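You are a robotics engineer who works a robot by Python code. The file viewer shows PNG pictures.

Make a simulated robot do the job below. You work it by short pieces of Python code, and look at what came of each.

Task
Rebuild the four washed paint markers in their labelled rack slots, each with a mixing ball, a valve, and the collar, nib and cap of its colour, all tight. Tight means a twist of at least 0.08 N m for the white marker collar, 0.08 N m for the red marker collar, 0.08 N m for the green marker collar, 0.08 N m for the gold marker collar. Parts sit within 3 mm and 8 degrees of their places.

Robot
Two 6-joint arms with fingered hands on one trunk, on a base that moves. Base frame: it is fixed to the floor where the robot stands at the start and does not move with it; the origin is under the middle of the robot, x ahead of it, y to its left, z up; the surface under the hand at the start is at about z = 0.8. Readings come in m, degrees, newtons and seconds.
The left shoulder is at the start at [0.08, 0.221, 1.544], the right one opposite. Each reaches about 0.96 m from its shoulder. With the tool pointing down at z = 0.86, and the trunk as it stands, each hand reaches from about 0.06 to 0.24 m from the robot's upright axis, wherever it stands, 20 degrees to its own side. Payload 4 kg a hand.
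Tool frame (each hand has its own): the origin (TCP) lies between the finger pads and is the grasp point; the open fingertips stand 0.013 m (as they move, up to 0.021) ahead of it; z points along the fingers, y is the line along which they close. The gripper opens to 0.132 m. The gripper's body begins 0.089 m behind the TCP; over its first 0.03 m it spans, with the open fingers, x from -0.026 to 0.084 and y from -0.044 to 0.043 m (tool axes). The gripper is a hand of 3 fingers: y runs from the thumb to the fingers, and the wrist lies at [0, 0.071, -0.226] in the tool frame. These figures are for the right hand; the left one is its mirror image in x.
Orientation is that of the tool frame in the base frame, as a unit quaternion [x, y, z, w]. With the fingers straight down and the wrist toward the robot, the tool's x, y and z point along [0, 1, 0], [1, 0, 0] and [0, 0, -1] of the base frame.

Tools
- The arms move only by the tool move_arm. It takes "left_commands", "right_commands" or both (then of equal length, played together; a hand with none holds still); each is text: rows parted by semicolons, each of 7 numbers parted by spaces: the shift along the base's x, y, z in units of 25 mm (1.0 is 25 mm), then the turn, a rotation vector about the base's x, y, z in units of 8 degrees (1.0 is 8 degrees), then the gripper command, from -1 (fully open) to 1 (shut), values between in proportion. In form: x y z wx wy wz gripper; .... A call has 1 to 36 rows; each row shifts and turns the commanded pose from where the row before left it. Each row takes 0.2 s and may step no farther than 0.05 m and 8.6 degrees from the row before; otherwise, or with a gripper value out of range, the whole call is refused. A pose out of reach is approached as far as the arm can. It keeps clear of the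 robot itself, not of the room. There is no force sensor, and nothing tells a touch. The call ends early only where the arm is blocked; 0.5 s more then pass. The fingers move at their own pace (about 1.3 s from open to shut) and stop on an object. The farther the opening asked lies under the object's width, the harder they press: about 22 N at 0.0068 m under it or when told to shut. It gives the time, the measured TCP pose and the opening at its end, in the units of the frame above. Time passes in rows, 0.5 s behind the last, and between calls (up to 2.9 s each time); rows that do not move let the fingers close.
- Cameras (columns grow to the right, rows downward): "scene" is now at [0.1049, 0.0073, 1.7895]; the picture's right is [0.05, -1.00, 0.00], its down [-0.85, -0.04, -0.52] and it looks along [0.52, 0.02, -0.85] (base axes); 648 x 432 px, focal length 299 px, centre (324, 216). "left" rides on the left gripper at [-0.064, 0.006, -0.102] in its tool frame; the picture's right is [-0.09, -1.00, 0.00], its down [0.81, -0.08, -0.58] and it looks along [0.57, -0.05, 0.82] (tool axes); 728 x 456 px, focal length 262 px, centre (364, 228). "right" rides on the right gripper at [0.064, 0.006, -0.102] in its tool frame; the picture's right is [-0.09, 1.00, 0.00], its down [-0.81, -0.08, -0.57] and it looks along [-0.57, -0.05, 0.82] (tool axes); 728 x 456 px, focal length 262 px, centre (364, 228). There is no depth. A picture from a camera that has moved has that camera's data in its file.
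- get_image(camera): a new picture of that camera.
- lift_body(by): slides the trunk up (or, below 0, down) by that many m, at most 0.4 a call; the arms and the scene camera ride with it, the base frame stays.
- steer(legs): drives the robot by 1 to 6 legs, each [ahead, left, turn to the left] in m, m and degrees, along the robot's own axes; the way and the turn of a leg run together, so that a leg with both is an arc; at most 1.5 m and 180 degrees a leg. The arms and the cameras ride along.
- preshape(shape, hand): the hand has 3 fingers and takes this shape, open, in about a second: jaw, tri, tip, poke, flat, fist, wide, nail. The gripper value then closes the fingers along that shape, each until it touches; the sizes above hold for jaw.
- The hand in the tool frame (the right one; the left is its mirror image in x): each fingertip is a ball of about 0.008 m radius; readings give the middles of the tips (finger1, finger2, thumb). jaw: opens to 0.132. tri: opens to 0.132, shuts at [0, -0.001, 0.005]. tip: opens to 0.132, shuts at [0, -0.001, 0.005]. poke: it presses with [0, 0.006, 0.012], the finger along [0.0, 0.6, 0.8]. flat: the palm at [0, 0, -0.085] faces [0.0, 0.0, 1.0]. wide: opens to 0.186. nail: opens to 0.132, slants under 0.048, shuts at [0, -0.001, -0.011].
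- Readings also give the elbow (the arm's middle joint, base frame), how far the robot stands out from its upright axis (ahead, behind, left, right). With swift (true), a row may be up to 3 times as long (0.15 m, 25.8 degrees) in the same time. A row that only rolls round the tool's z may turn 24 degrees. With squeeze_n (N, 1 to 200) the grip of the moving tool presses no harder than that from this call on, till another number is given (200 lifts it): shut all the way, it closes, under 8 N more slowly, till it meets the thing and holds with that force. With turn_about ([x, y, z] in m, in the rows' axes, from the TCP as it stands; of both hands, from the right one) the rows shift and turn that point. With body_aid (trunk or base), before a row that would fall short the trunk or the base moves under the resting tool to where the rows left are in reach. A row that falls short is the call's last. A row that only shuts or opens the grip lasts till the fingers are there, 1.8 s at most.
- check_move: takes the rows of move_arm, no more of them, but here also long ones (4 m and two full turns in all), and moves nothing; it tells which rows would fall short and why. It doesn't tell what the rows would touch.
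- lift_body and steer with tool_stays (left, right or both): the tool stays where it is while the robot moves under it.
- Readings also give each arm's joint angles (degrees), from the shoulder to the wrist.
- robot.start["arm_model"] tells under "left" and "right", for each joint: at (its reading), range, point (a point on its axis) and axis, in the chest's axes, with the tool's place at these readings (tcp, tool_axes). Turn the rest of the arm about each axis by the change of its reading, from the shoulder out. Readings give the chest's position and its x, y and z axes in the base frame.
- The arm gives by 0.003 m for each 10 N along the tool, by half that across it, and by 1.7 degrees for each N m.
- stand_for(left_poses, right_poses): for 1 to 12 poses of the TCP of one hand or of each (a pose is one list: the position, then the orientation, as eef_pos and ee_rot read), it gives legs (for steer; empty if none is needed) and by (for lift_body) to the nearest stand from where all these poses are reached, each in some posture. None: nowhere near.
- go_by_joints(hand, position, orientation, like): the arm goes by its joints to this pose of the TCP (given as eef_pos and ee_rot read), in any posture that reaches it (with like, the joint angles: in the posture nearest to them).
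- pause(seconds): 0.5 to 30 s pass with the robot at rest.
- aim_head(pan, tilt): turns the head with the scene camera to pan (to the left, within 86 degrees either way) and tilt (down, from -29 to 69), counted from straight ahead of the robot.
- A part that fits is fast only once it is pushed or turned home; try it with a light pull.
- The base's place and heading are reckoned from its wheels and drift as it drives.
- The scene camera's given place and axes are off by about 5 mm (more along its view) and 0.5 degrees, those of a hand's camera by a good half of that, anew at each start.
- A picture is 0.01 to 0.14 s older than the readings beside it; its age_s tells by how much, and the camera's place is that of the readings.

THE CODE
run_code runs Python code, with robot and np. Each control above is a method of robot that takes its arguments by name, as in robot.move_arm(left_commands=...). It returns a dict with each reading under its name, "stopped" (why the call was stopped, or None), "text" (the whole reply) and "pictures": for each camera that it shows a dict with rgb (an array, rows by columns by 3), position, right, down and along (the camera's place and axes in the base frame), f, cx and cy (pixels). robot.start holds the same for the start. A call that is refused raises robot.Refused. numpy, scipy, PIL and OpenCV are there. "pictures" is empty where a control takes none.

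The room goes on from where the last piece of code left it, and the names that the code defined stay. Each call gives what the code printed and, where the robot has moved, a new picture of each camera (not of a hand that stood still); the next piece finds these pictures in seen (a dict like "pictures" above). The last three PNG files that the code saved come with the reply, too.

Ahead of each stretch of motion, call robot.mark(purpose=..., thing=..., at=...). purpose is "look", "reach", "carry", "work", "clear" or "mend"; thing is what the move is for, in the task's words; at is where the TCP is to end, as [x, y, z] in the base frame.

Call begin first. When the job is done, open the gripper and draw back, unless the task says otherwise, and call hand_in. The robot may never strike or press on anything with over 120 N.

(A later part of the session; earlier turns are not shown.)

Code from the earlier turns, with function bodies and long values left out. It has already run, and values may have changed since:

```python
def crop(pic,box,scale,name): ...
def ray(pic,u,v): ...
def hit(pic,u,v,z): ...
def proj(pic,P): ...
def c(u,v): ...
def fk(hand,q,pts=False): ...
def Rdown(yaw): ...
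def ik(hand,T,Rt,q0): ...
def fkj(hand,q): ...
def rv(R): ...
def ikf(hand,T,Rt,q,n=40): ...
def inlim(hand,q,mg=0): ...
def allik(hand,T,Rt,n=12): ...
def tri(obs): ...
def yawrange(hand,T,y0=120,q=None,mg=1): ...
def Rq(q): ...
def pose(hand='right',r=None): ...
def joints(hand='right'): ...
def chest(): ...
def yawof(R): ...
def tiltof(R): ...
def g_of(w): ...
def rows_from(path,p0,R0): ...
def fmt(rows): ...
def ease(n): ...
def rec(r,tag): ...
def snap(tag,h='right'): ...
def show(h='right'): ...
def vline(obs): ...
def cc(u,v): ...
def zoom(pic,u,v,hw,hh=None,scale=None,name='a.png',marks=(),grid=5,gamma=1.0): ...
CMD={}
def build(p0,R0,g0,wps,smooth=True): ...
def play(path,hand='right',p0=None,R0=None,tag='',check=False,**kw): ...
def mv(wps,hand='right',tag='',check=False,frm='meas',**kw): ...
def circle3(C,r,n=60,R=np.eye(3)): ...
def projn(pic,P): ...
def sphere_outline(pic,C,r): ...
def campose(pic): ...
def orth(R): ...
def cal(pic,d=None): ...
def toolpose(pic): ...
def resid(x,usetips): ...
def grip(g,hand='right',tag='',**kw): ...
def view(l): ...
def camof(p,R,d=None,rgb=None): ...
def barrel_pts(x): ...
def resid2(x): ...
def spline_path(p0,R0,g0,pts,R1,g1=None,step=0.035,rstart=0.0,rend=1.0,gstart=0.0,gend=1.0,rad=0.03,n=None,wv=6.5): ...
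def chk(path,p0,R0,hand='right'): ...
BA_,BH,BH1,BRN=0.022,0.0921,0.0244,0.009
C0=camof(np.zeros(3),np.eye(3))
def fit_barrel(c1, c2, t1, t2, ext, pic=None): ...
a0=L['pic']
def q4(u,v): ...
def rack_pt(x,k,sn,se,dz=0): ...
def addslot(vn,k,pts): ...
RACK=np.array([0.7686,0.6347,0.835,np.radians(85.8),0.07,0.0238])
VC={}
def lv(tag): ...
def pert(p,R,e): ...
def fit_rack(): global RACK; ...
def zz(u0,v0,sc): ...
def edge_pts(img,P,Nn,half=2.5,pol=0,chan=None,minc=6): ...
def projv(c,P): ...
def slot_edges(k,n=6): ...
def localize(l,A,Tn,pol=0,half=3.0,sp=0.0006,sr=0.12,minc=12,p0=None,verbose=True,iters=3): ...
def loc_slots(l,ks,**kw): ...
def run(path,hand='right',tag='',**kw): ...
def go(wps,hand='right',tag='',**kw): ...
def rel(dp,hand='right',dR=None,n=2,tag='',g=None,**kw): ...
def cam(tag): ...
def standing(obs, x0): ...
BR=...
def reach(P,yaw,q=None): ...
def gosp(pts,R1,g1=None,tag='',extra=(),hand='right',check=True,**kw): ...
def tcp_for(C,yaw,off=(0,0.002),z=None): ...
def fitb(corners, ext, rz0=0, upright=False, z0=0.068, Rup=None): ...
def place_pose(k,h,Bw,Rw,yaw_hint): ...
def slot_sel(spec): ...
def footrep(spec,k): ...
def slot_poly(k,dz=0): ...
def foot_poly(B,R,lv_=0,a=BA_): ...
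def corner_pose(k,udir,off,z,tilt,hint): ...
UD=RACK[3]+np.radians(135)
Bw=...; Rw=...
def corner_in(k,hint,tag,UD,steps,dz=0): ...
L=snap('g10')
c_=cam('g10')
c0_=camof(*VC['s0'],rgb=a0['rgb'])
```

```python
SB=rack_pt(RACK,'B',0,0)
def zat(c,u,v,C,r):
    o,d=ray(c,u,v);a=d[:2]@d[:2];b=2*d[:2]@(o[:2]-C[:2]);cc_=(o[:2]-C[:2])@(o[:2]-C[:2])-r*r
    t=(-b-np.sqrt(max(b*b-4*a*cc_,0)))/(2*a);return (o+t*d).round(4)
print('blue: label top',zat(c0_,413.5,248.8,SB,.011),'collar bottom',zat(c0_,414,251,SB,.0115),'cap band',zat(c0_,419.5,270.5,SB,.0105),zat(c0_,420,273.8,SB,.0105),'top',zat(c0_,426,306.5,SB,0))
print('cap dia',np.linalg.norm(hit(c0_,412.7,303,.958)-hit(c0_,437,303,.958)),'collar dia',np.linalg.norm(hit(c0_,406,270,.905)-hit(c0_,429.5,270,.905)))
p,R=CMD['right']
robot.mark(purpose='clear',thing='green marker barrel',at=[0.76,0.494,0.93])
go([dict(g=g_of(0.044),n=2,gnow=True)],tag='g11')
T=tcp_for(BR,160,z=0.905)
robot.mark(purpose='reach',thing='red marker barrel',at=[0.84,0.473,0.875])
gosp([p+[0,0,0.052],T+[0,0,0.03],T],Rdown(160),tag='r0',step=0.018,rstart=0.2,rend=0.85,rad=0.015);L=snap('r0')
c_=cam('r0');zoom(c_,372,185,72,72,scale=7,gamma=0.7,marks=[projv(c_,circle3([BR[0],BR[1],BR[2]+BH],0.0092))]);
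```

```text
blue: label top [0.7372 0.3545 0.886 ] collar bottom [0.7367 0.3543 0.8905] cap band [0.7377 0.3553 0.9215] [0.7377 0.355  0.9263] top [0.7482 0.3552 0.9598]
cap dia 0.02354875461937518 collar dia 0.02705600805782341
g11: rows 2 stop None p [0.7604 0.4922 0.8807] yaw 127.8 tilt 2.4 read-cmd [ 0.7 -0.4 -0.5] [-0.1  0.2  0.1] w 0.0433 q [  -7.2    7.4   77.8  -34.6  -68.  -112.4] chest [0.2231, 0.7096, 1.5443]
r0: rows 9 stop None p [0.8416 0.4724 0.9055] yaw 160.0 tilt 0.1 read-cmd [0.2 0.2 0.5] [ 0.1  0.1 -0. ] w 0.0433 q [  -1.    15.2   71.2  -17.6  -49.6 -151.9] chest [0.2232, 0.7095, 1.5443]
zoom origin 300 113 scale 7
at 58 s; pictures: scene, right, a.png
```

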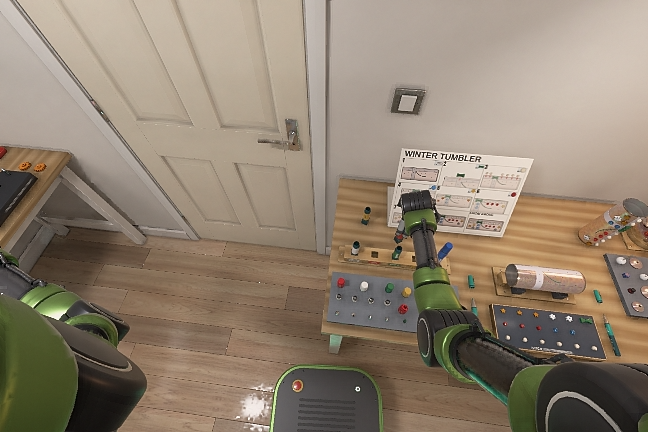

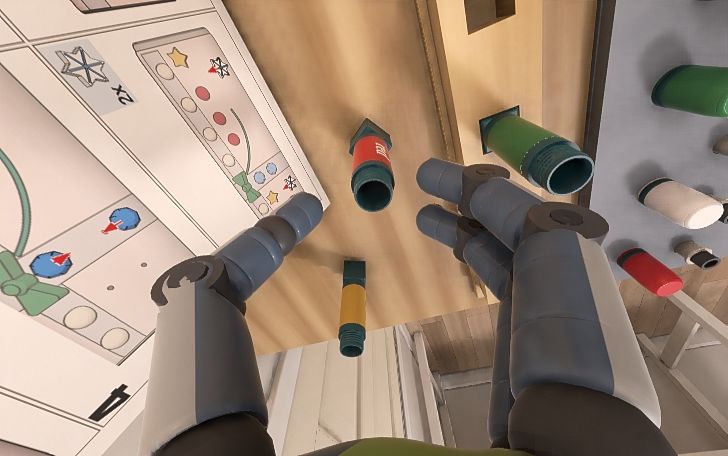

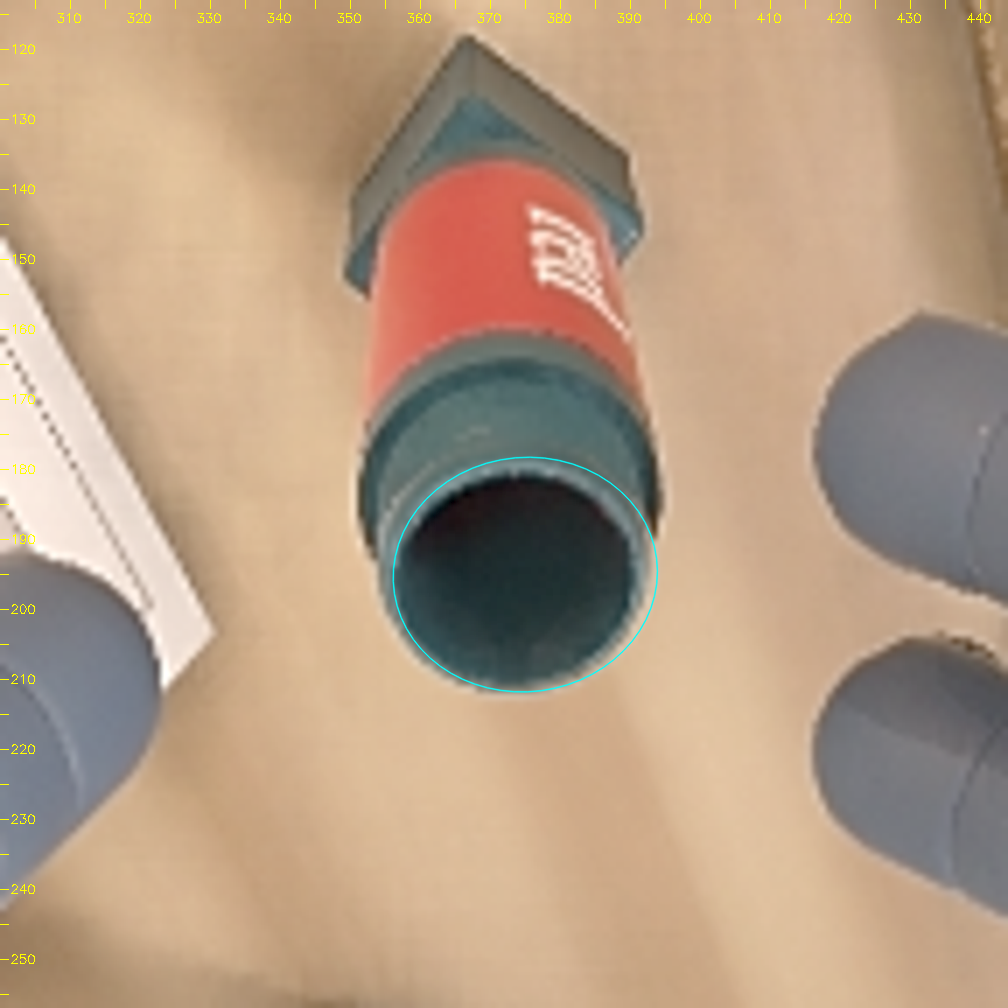

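```python
p,R=view(L)
B_,R_=fitb([(1,1,0,366.8,117.7),(1,1,1,367.5,126.8),(1,-1,0,350.3,141.7),(1,-1,1,349,152),(-1,1,0,390,135.5),(-1,1,1,392.2,146)],(354,392.4,178.5,212.3),rz0=-45,z0=0.1,Rup=R)
p,R=CMD['right'];d=R@np.array([B_[0],B_[1]-0.003,0]);d[2]=0.875-p[2]
go([dict(p=p+d,n=3),dict(n=1),dict(g=g_of(0.013),n=1)],tag='r1',squeeze_n=15);L=snap('r1');print(L['tips'])
zoom(L['pic'],372,195,72,72,scale=7,gamma=0.7);
```

```text
foot [  1.4   1.9 103.3] rot [ -0.    0.1 -48.1] top [ 1.3  1.9 11.2] cost 3.8
r1: rows 5 stop None p [0.8405 0.4717 0.8756] yaw 160.0 tilt 0.1 read-cmd [-1.4  1.1  0.6] [-0.1  0.1 -0. ] w 0.0181 q [  -0.9   16.3   64.6  -19.1  -44.4 -149.7] chest [0.2235, 0.7094, 1.5443]
[[ 0.0125  0.0158  0.0052]
 [-0.012   0.016   0.0038]
 [-0.0001 -0.0151  0.0024]]
zoom origin 300 123 scale 7
at 61 s; pictures: scene, right, a.png
```

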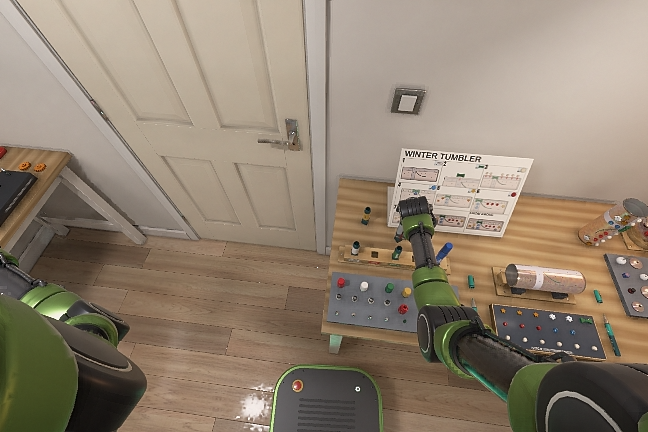

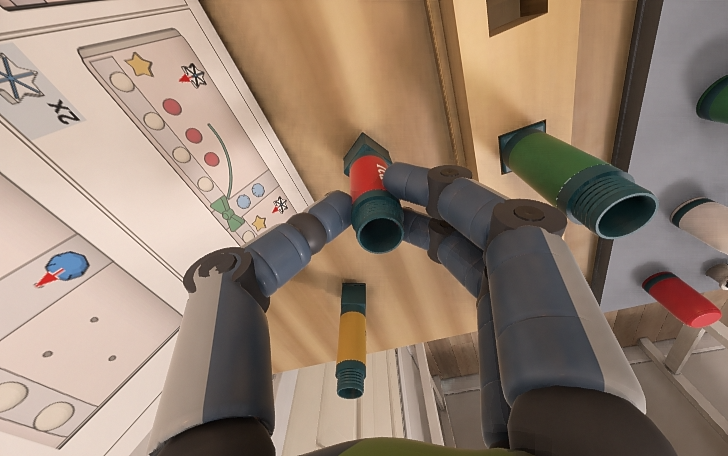

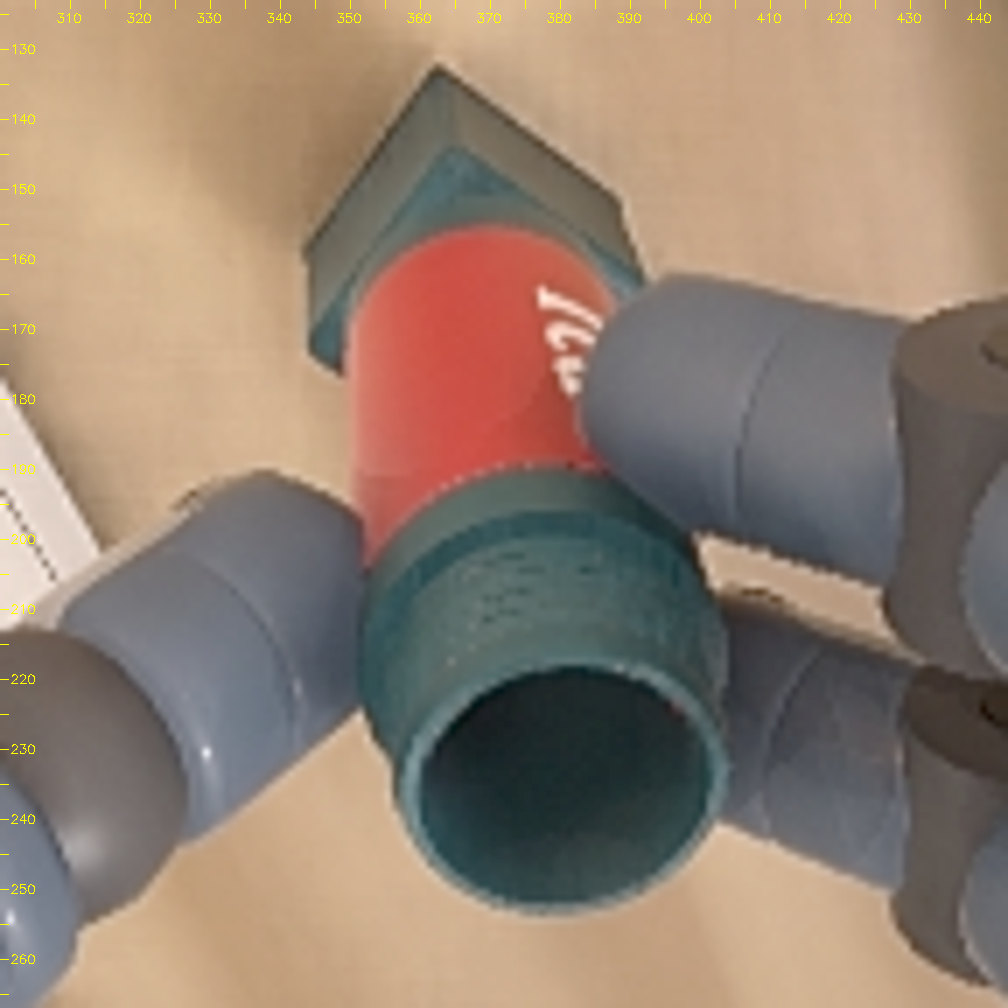

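```python
Bw,Rw=fitb([(1,1,0,362.5,132),(1,1,1,364.5,143.7),(1,-1,0,343.2,159.3),(1,-1,1,344,173.3),(-1,1,0,388.3,151.3)],(356.6,404.2,216.5,253.8),rz0=-45,z0=0.072)
OFF=np.array([0.0007,0.0003,0.0004])
T,Rt=corner_pose('R',UD,-0.002,0.008,10,128);T=T-OFF
p,R=CMD['right']
robot.mark(purpose='carry',thing='red marker barrel',at=[0.764,0.565,0.883])
gosp([p+[0,0,0.068],[0.81,0.55,0.945],T+[0,0,0.028],T],Rt,tag='r2',step=0.02,rstart=0.2,rend=0.9,rad=0.02);L=snap('r2');print(L['tips'])
e=footrep({'Y':[0,1,2,3],'R':[0,3]},'R')
c_=cam('r2');zoom(c_,372,192,72,72,scale=8,gamma=0.7,marks=[projv(c_,slot_poly('R')),projv(C0,foot_poly(Bw,Rw))]);
```

```text
foot [-0.4 -1.3 72.9] rot [  3.1   0.1 -48.7] top [ -0.5   3.7 -19. ] cost 3.1
r2: rows 11 stop None p [0.7572 0.5538 0.9138] yaw 127.8 tilt 10.7 read-cmd [ 0.9 -1.6 -0.2] [0.2 0.2 0.2] w 0.0181 q [ -12.4    2.8   88.5  -30.6  -69.2 -106. ] chest [0.2234, 0.7098, 1.5443]
[[ 0.012   0.0145  0.0052]
 [-0.012   0.016   0.0038]
 [-0.0001 -0.0151  0.0024]]
r2 loc n 19 of 36 rms px 0.15 corr mm [-0.3  1.1  0.6] [ 0.03  0.02 -0.03]
foot-slot mm [1.3 0.8 8.2] axis [ 0.128  0.115 -0.985] yaw 85.5 true-cmd [ 0.7 -0.3  0.7]
zoom origin 300 120 scale 8
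at 63 s; pictures: scene, right, a.png
```

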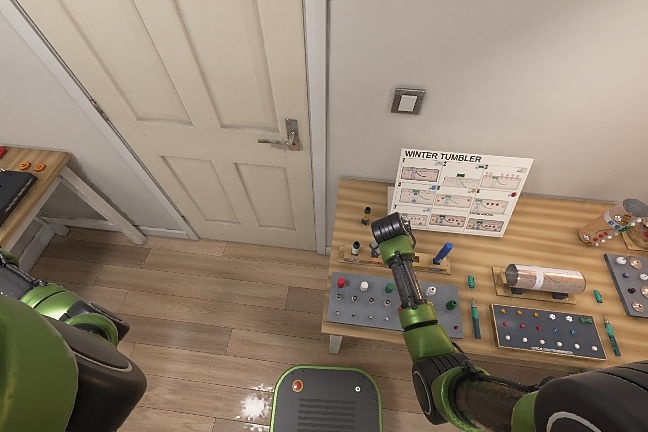

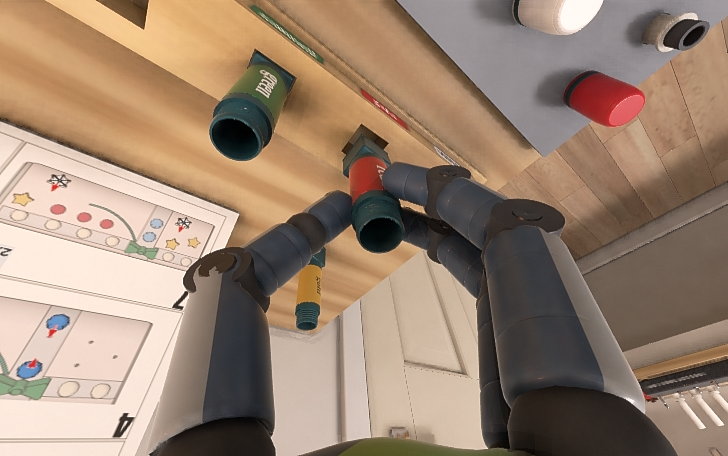

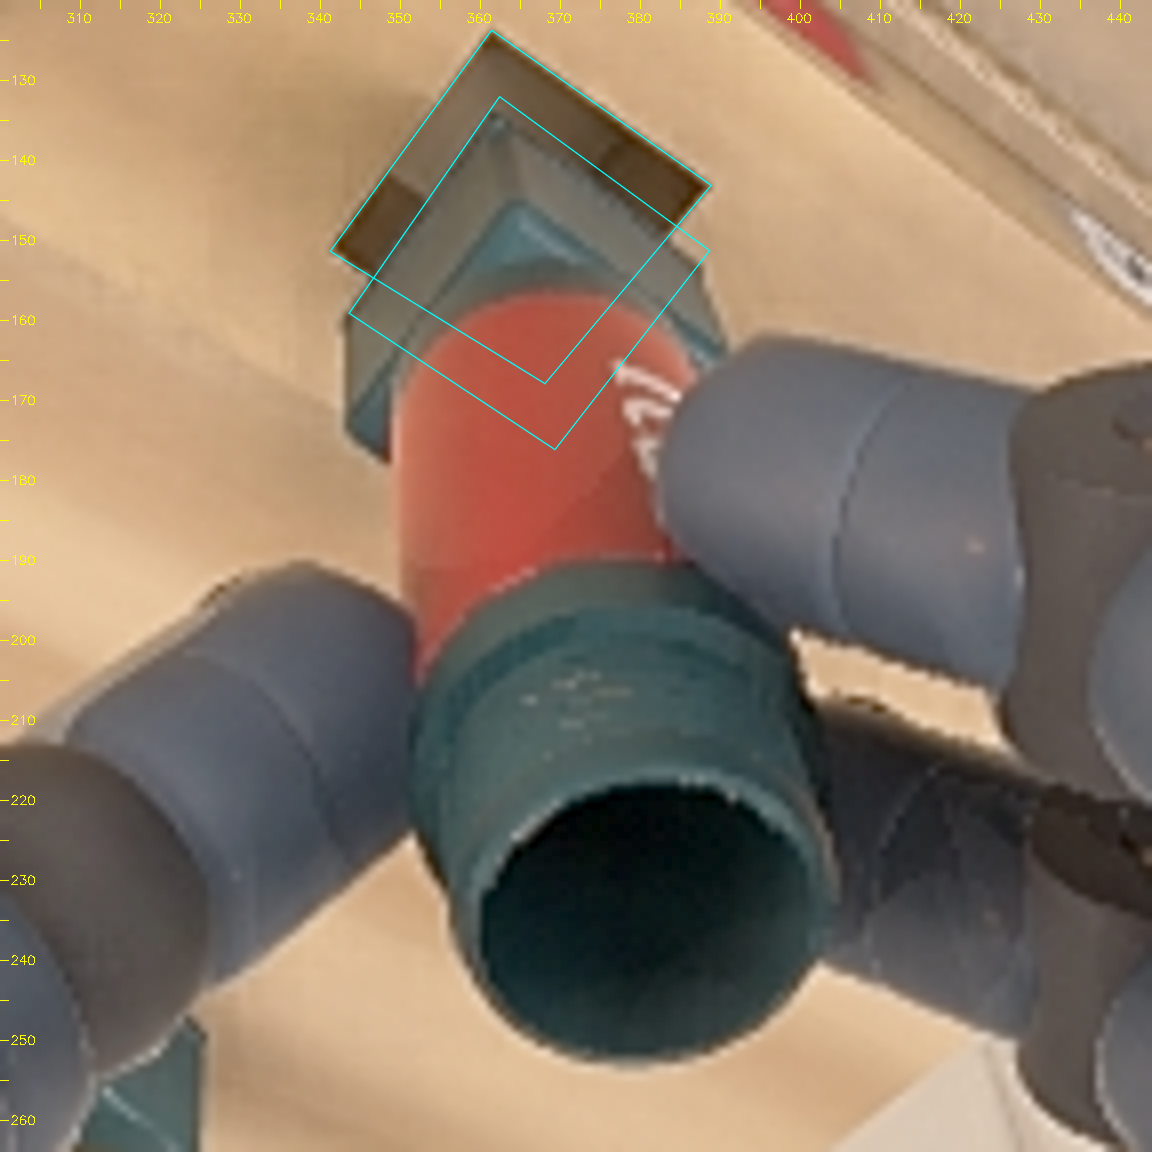

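```python
Bw,Rw=fitb([(1,1,0,362,133.3),(1,1,1,364.3,145),(1,-1,0,342.8,160),(1,-1,1,343.3,174),(-1,1,0,387.8,152.7)],(356.6,404.4,216,253.5),rz0=-45,z0=0.072)
SPEC={'Y':[1,2],'R':[0,3],'G':[0,3]}
e=footrep(SPEC,'R')
STEPS=[(-0.002,0.0011,10,2),(0.0024,0.0009,10,2),(0.0028,-0.0006,6.5,1),(0.0024,-0.0025,3.5,1),(0.0016,-0.0045,1.5,1),(0.0006,-0.0065,0,1)]
corner_in('R',128,'r3',UD,STEPS,dz=0.0003);L=snap('r3');e=footrep(SPEC,'R')
c_=cam('r3');zoom(c_,372,192,72,72,scale=7,gamma=0.7,marks=[projv(c_,slot_poly('R'))]);
```

```text
foot [-1.3 -1.8 73.2] rot [  3.5  -0.5 -48. ] top [ -0.5   3.7 -18.7] cost 3.2
r2 loc n 28 of 36 rms px 0.19 corr mm [-0.3  1.2  0.6] [ 0.01  0.01 -0.04]
foot-slot mm [2.3 1.1 8.1] axis [ 0.139  0.115 -0.984] yaw 84.7 true-cmd [ 0.7 -0.2  0.6]
r3: rows 8 stop None p [0.7655 0.5626 0.9066] yaw 127.7 tilt 3.5 read-cmd [1.7 0.2 6.1] [ 0.3 -0.3 -0. ] w 0.0188 q [ -15.5   10.4   78.4  -34.5  -75.8 -107.5] chest [0.2204, 0.7111, 1.5439]
r3 loc n 28 of 36 rms px 0.4 corr mm [-0.2  0.7  0.4] [0.   0.01 0.  ]
foot-slot mm [ 1.6  1.7 -0.3] axis [ 0.007  0.004 -1.   ] yaw 85.8 true-cmd [2.3 1.5 7.2]
zoom origin 300 120 scale 7
at 65 s; pictures: scene, right, a.png
```

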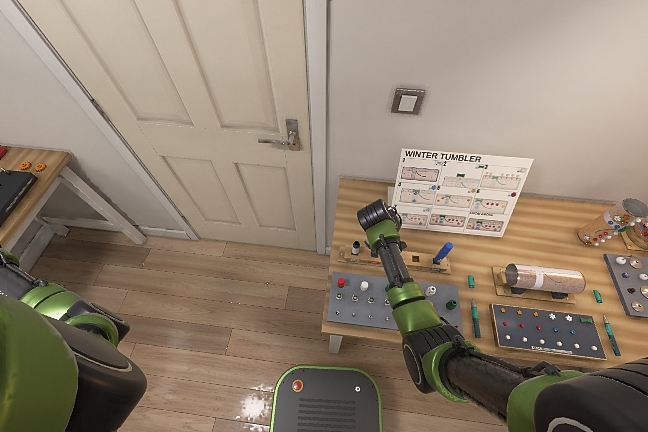

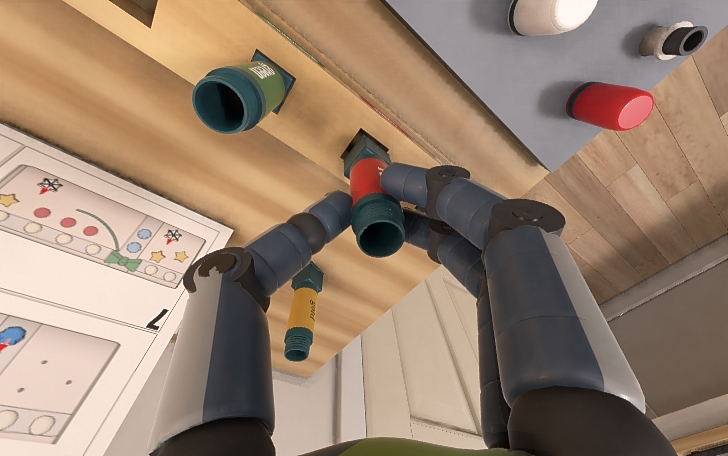

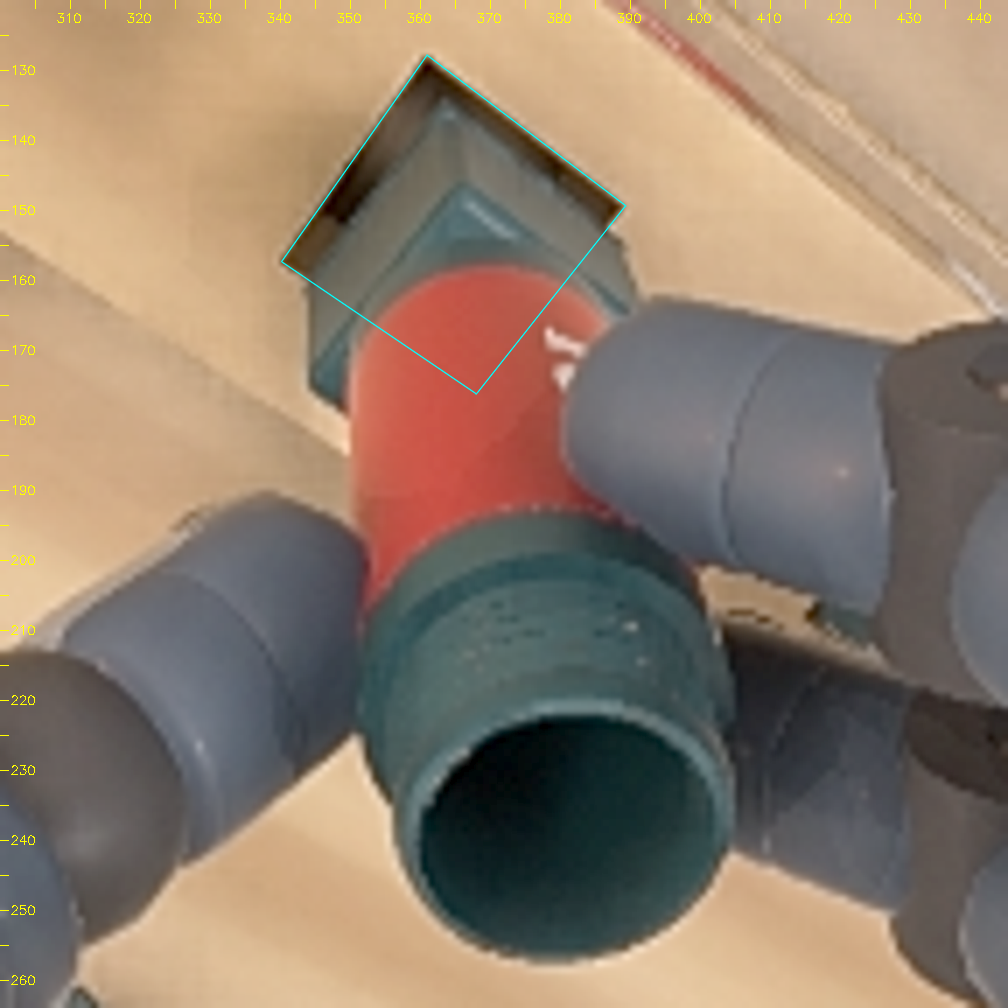

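```python
OFF=np.array([0.0007,-0.0002,0.0])
T,R=corner_pose('R',UD,-0.0008,0.0055,10,128)
robot.mark(purpose='mend',thing='red marker barrel',at=[0.764,0.565,0.883])
p0,R0=CMD['right']
go([dict(p=p0+[0,0,0.0095],n=1),dict(p=T-OFF,R=R,n=3)],tag='r4');L=snap('r4');e=footrep(SPEC,'R');print(L['tips'])
c_=cam('r4');zoom(c_,372,195,72,72,scale=8,gamma=0.7,marks=[projv(c_,slot_poly('R')),projv(C0,foot_poly(Bw,Rw))]);
```

```text
r4: rows 4 stop None p [0.7555 0.5541 0.9117] yaw 128.5 tilt 10.4 read-cmd [ 0.3 -0.9 -0.4] [ 0.1 -0.1  0.2] w 0.0183 q [ -12.4    2.7   88.4  -30.4  -68.9 -106.8] chest [0.2241, 0.7099, 1.5444]
r4 loc n 30 of 36 rms px 0.18 corr mm [-0.3  0.4  1.2] [-0.01  0.01 -0.03]
foot-slot mm [-0.1  0.4  6.6] axis [ 0.132  0.115 -0.985] yaw 85.4 true-cmd [-0.  -0.4  1. ]
[[ 0.0125  0.013   0.0041]
 [-0.012   0.016   0.0038]
 [ 0.0011 -0.0148  0.0031]]
zoom origin 300 123 scale 8
at 67 s; pictures: scene, right, a.png
```

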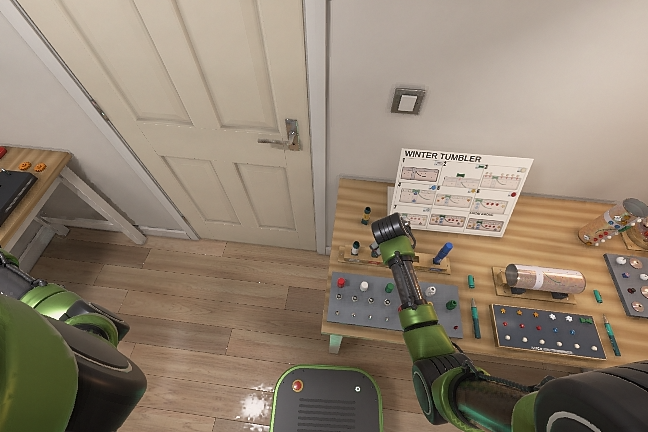

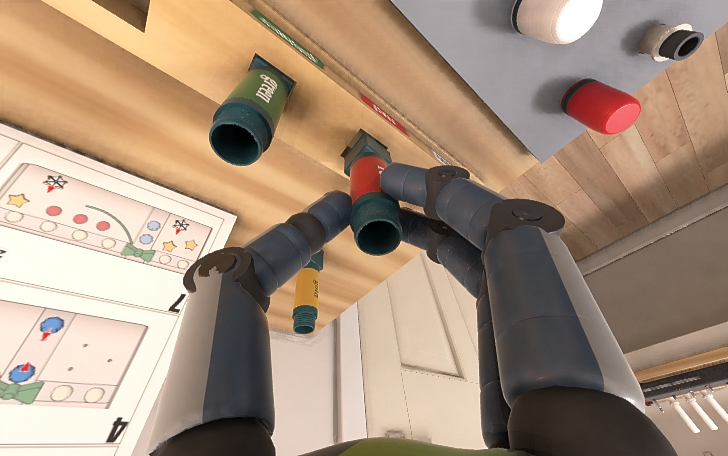

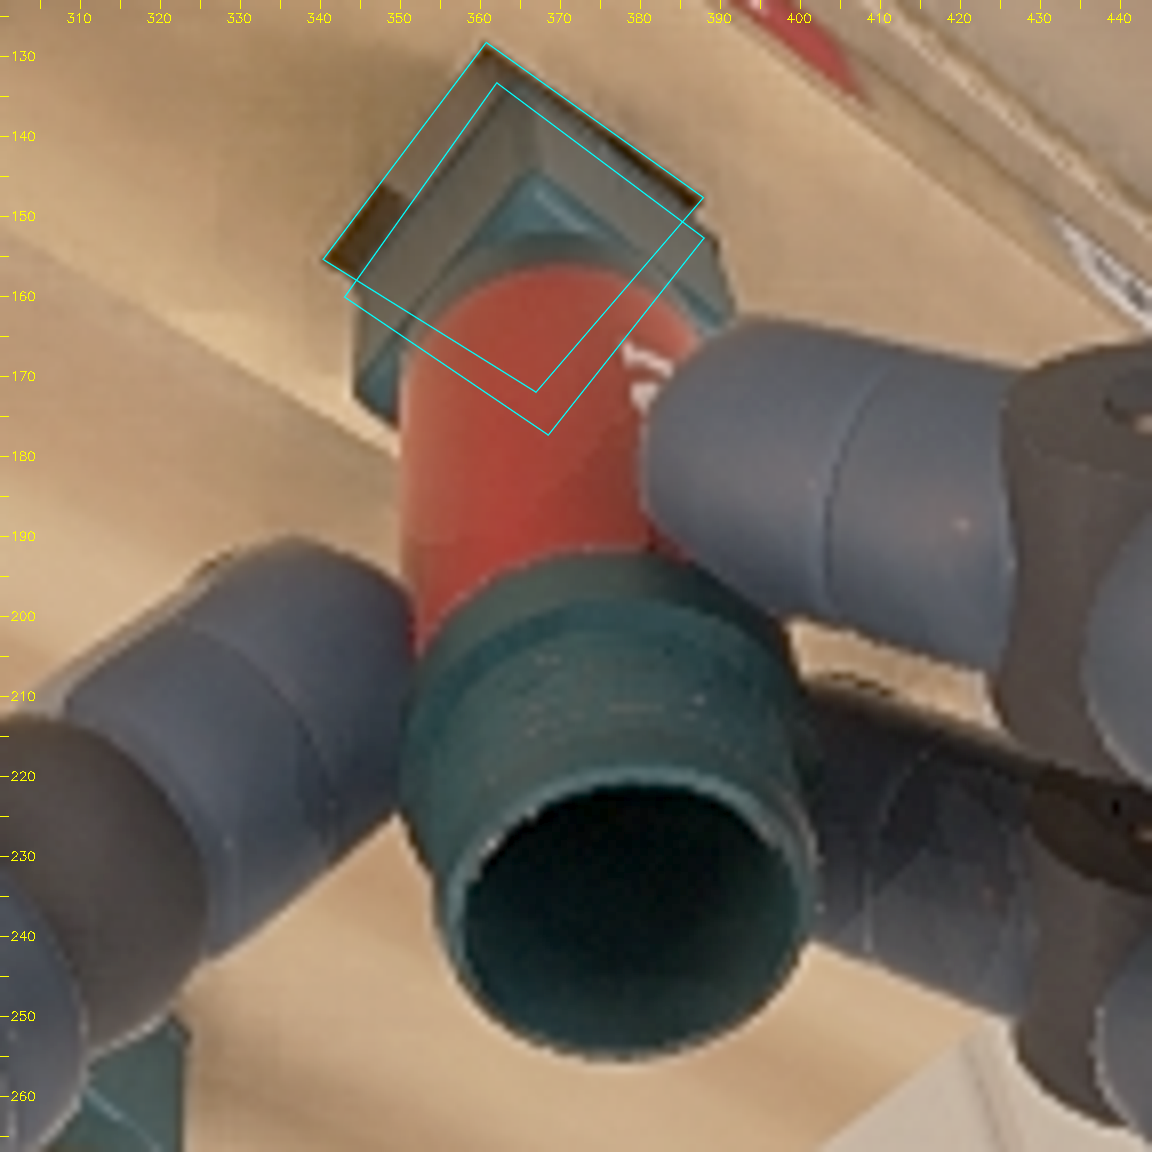

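```python
Bw,Rw=fitb([(1,1,0,364.7,132.3),(1,1,1,366.3,144),(1,-1,0,344,158.5),(1,-1,1,344.2,172),(-1,1,0,389.7,153)],(355,403,218.7,255.8),rz0=-45,z0=0.072)
e=footrep(SPEC,'R')
robot.mark(purpose='carry',thing='red marker barrel',at=[0.764,0.565,0.883])
corner_in('R',128,'r5',UD,[(-0.0016,0.0016,10,2),(0.0022,0.0012,10,2)]);L=snap('r5');e=footrep({'Y':[1,2],'G':[0,3]},'R')
c_=cam('r5');zoom(c_,368,150,32,24,scale=20,gamma=0.7,marks=[projv(c_,slot_poly('R')),projv(C0,foot_poly(Bw,Rw))]);
```

```text
foot [-0.3 -0.7 72. ] rot [  2.3   0.2 -45.6] top [ -0.7   3.1 -20. ] cost 4.3
r4 loc n 30 of 36 rms px 0.18 corr mm [-0.3  0.4  1.2] [-0.01  0.01 -0.03]
foot-slot mm [-1.6  0.6  7.7] axis [ 0.11   0.123 -0.986] yaw 83.2 true-cmd [-0.  -0.4  1. ]
r5: rows 4 stop None p [0.7547 0.5544 0.9071] yaw 130.8 tilt 10.7 read-cmd [1.  0.6 1.5] [ 0.2 -0.   0.2] w 0.0183 q [ -12.5    1.8   88.1  -31.1  -65.8 -107.3] chest [0.2222, 0.7108, 1.5428]
r5 loc n 14 of 24 rms px 0.27 corr mm [-0.8  0.2  0.2] [-0.01  0.02 -0.07]
foot-slot mm [-0.6 -0.3  1.5] axis [ 0.131  0.116 -0.985] yaw 85.3 true-cmd [1.1 0.5 1.3]
zoom origin 336 126 scale 20
at 68 s; pictures: scene, right, a.png
```

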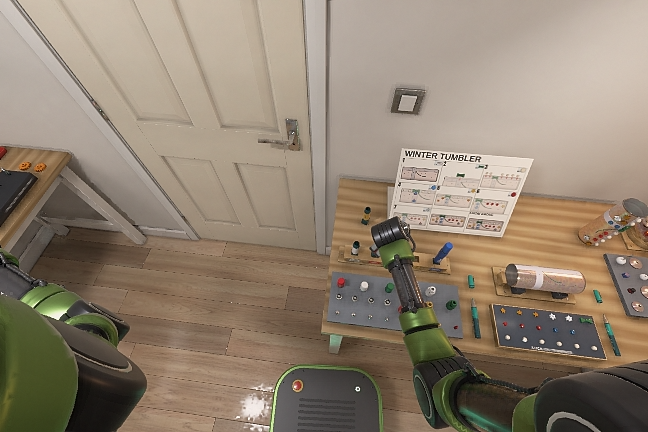

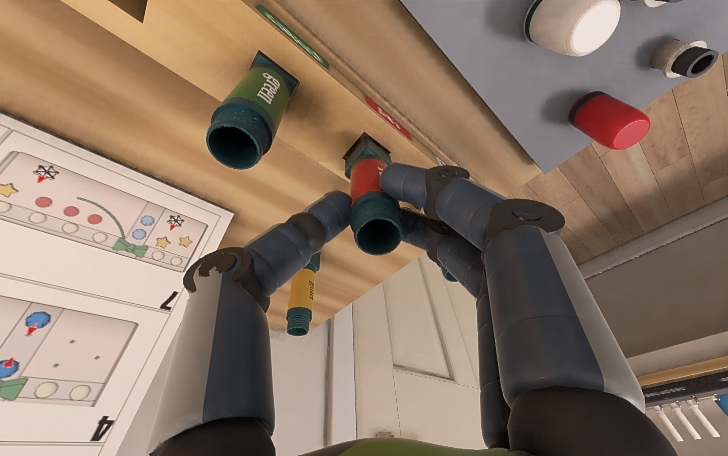

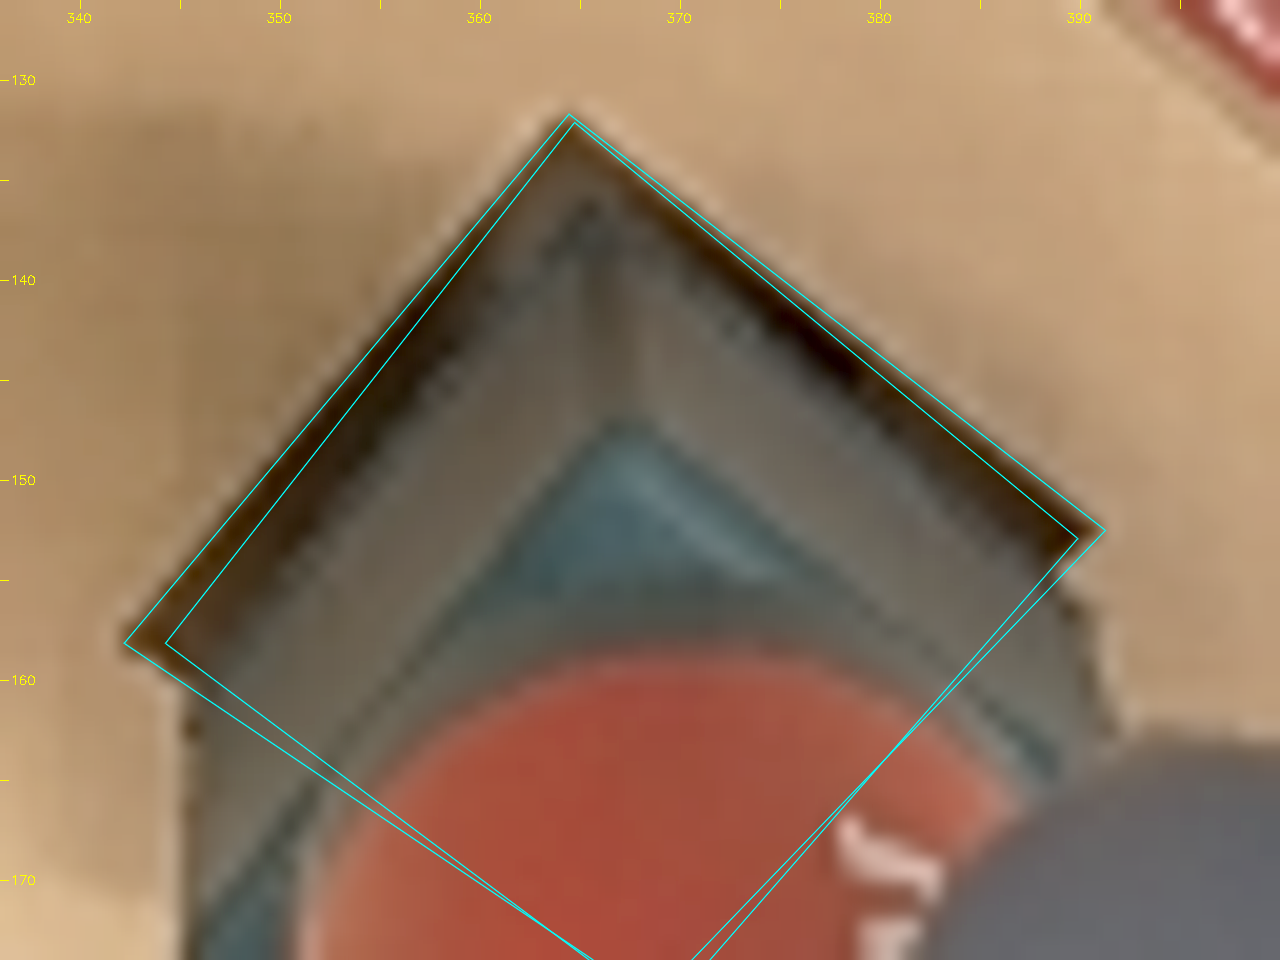

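```python
p0,R0=CMD['right'];u_=np.array([np.cos(UD),np.sin(UD),0])
go([dict(p=p0+[0,0,0.0016],n=1),dict(p=p0+[0,0,0.0016]+u_*0.0018,n=1)],tag='r6');L=snap('r6');e=footrep({'Y':[1,2],'G':[0,3]},'R')
c_=cam('r6');zoom(c_,372,195,72,72,scale=8,gamma=0.7,marks=[projv(c_,slot_poly('R'))],name='b.png');zoom(c_,368,150,32,24,scale=20,gamma=0.7,marks=[projv(c_,slot_poly('R')),projv(C0,foot_poly(Bw,Rw))]);
```

```text
r6: rows 2 stop None p [0.7532 0.5528 0.9071] yaw 130.7 tilt 10.5 read-cmd [ 0.8  0.2 -0.1] [0.1 0.2 0.1] w 0.0183 q [ -12.6    1.5   88.7  -31.1  -66.  -107.3] chest [0.2227, 0.7106, 1.5427]
r6 loc n 17 of 24 rms px 0.41 corr mm [-0.4  1.   0.3] [ 0.    0.02 -0.05]
foot-slot mm [-2.8 -0.9  2. ] axis [ 0.13   0.115 -0.985] yaw 85.3 true-cmd [0.4 1.1 0.2]
zoom origin 300 123 scale 8
zoom origin 336 126 scale 20
at 69 s; pictures: scene, b.png, a.png
```

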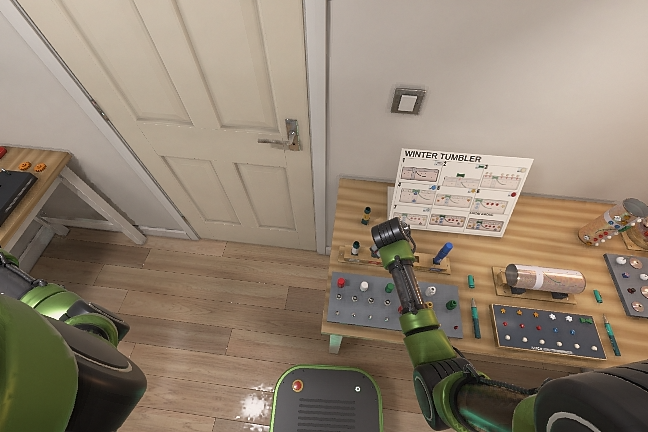

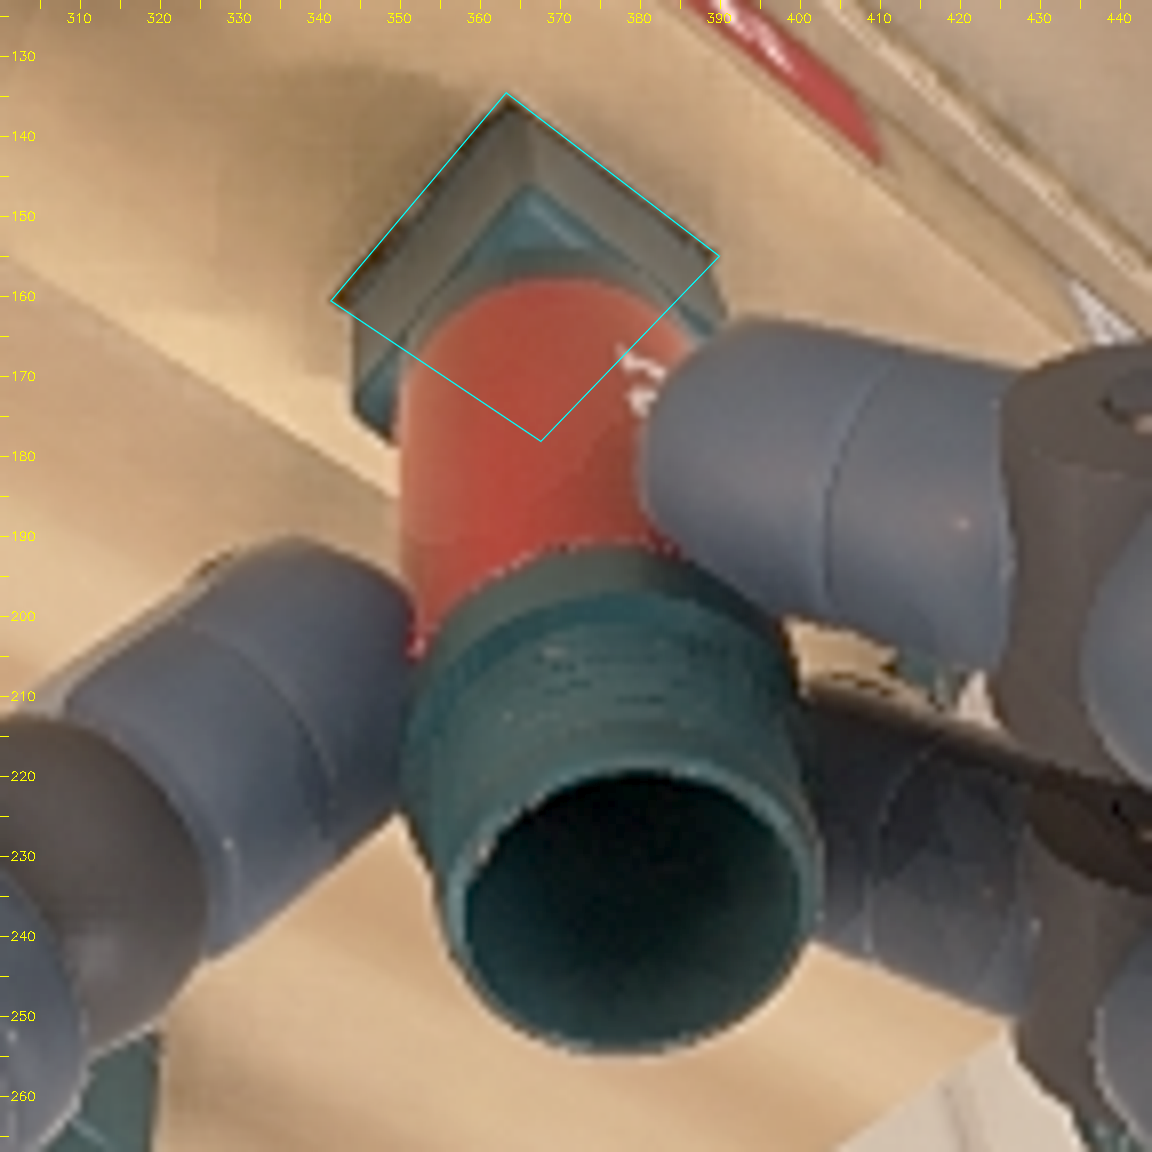

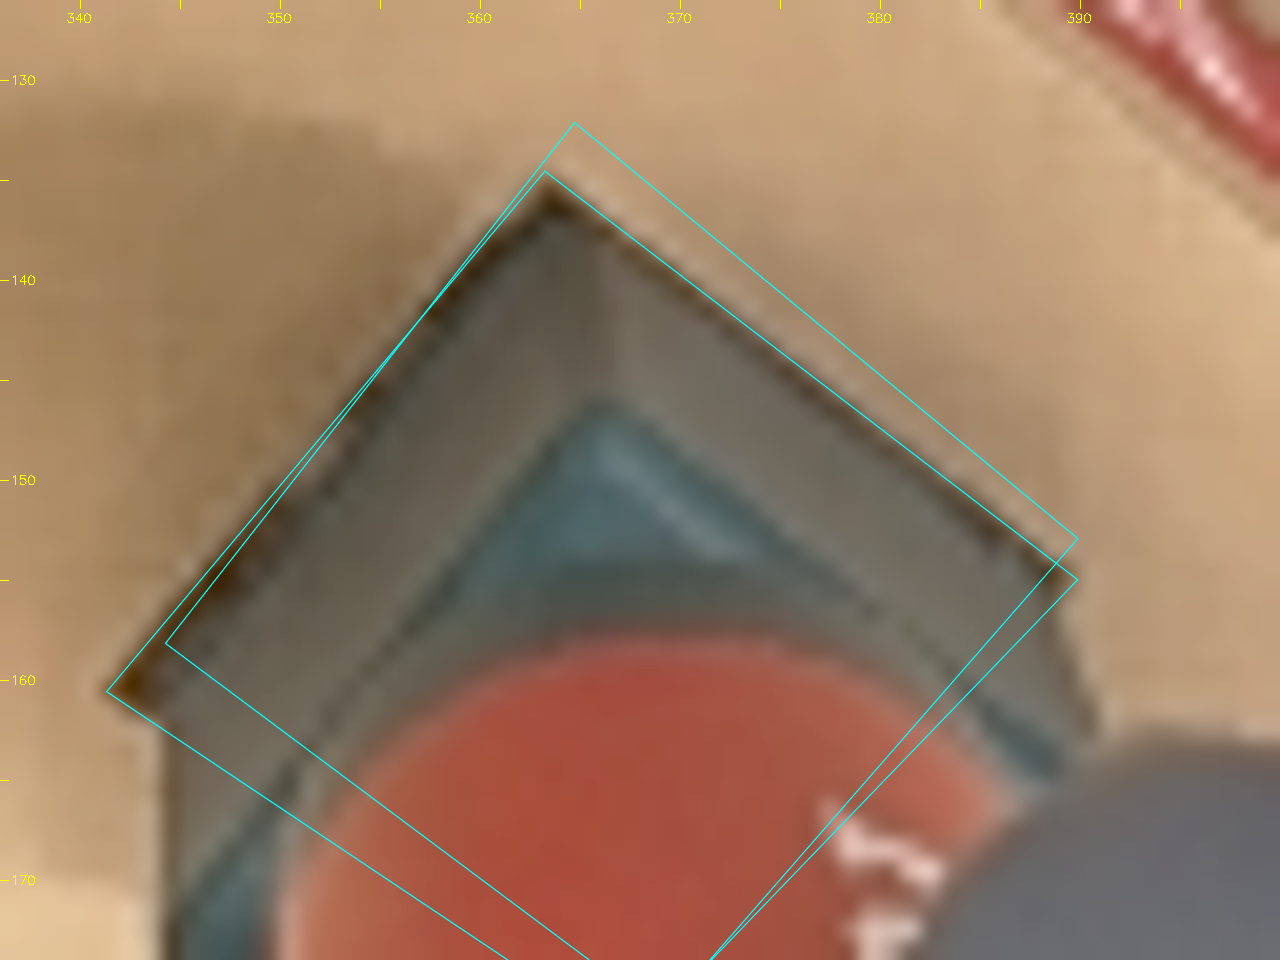

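```python
corner_in('R',128,'r7',UD+np.radians(3),[(0.0036,0.0016,10,1),(0.0036,0.0002,6.5,2),(0.003,-0.0018,3.5,1),(0.0022,-0.004,1.5,1),(0.0012,-0.0055,0,1)]);L=snap('r7');e=footrep({'Y':[1,2],'G':[0,3]},'R')
c_=cam('r7');zoom(c_,368,150,32,24,scale=20,gamma=0.7,marks=[projv(c_,slot_poly('R'))]);
```

```text
r7: rows 6 stop None p [0.7653 0.5603 0.9005] yaw 130.1 tilt 2.4 read-cmd [ 1.7 -0.7 -0.4] [-0.   0.2 -0. ] w 0.0181 q [ -15.7    9.4   78.5  -35.3  -73.5 -108.4] chest [0.2231, 0.7105, 1.5443]
r7 loc n 13 of 24 rms px 0.19 corr mm [-0.6  0.2  0.2] [-0.02  0.02 -0.02]
foot-slot mm [ 0.3 -1.3 -5.8] axis [-0.003  0.    -1.   ] yaw 85.6 true-cmd [ 1.7  0.7 -0. ]
zoom origin 336 126 scale 20
at 70 s; pictures: scene, right, a.png
```

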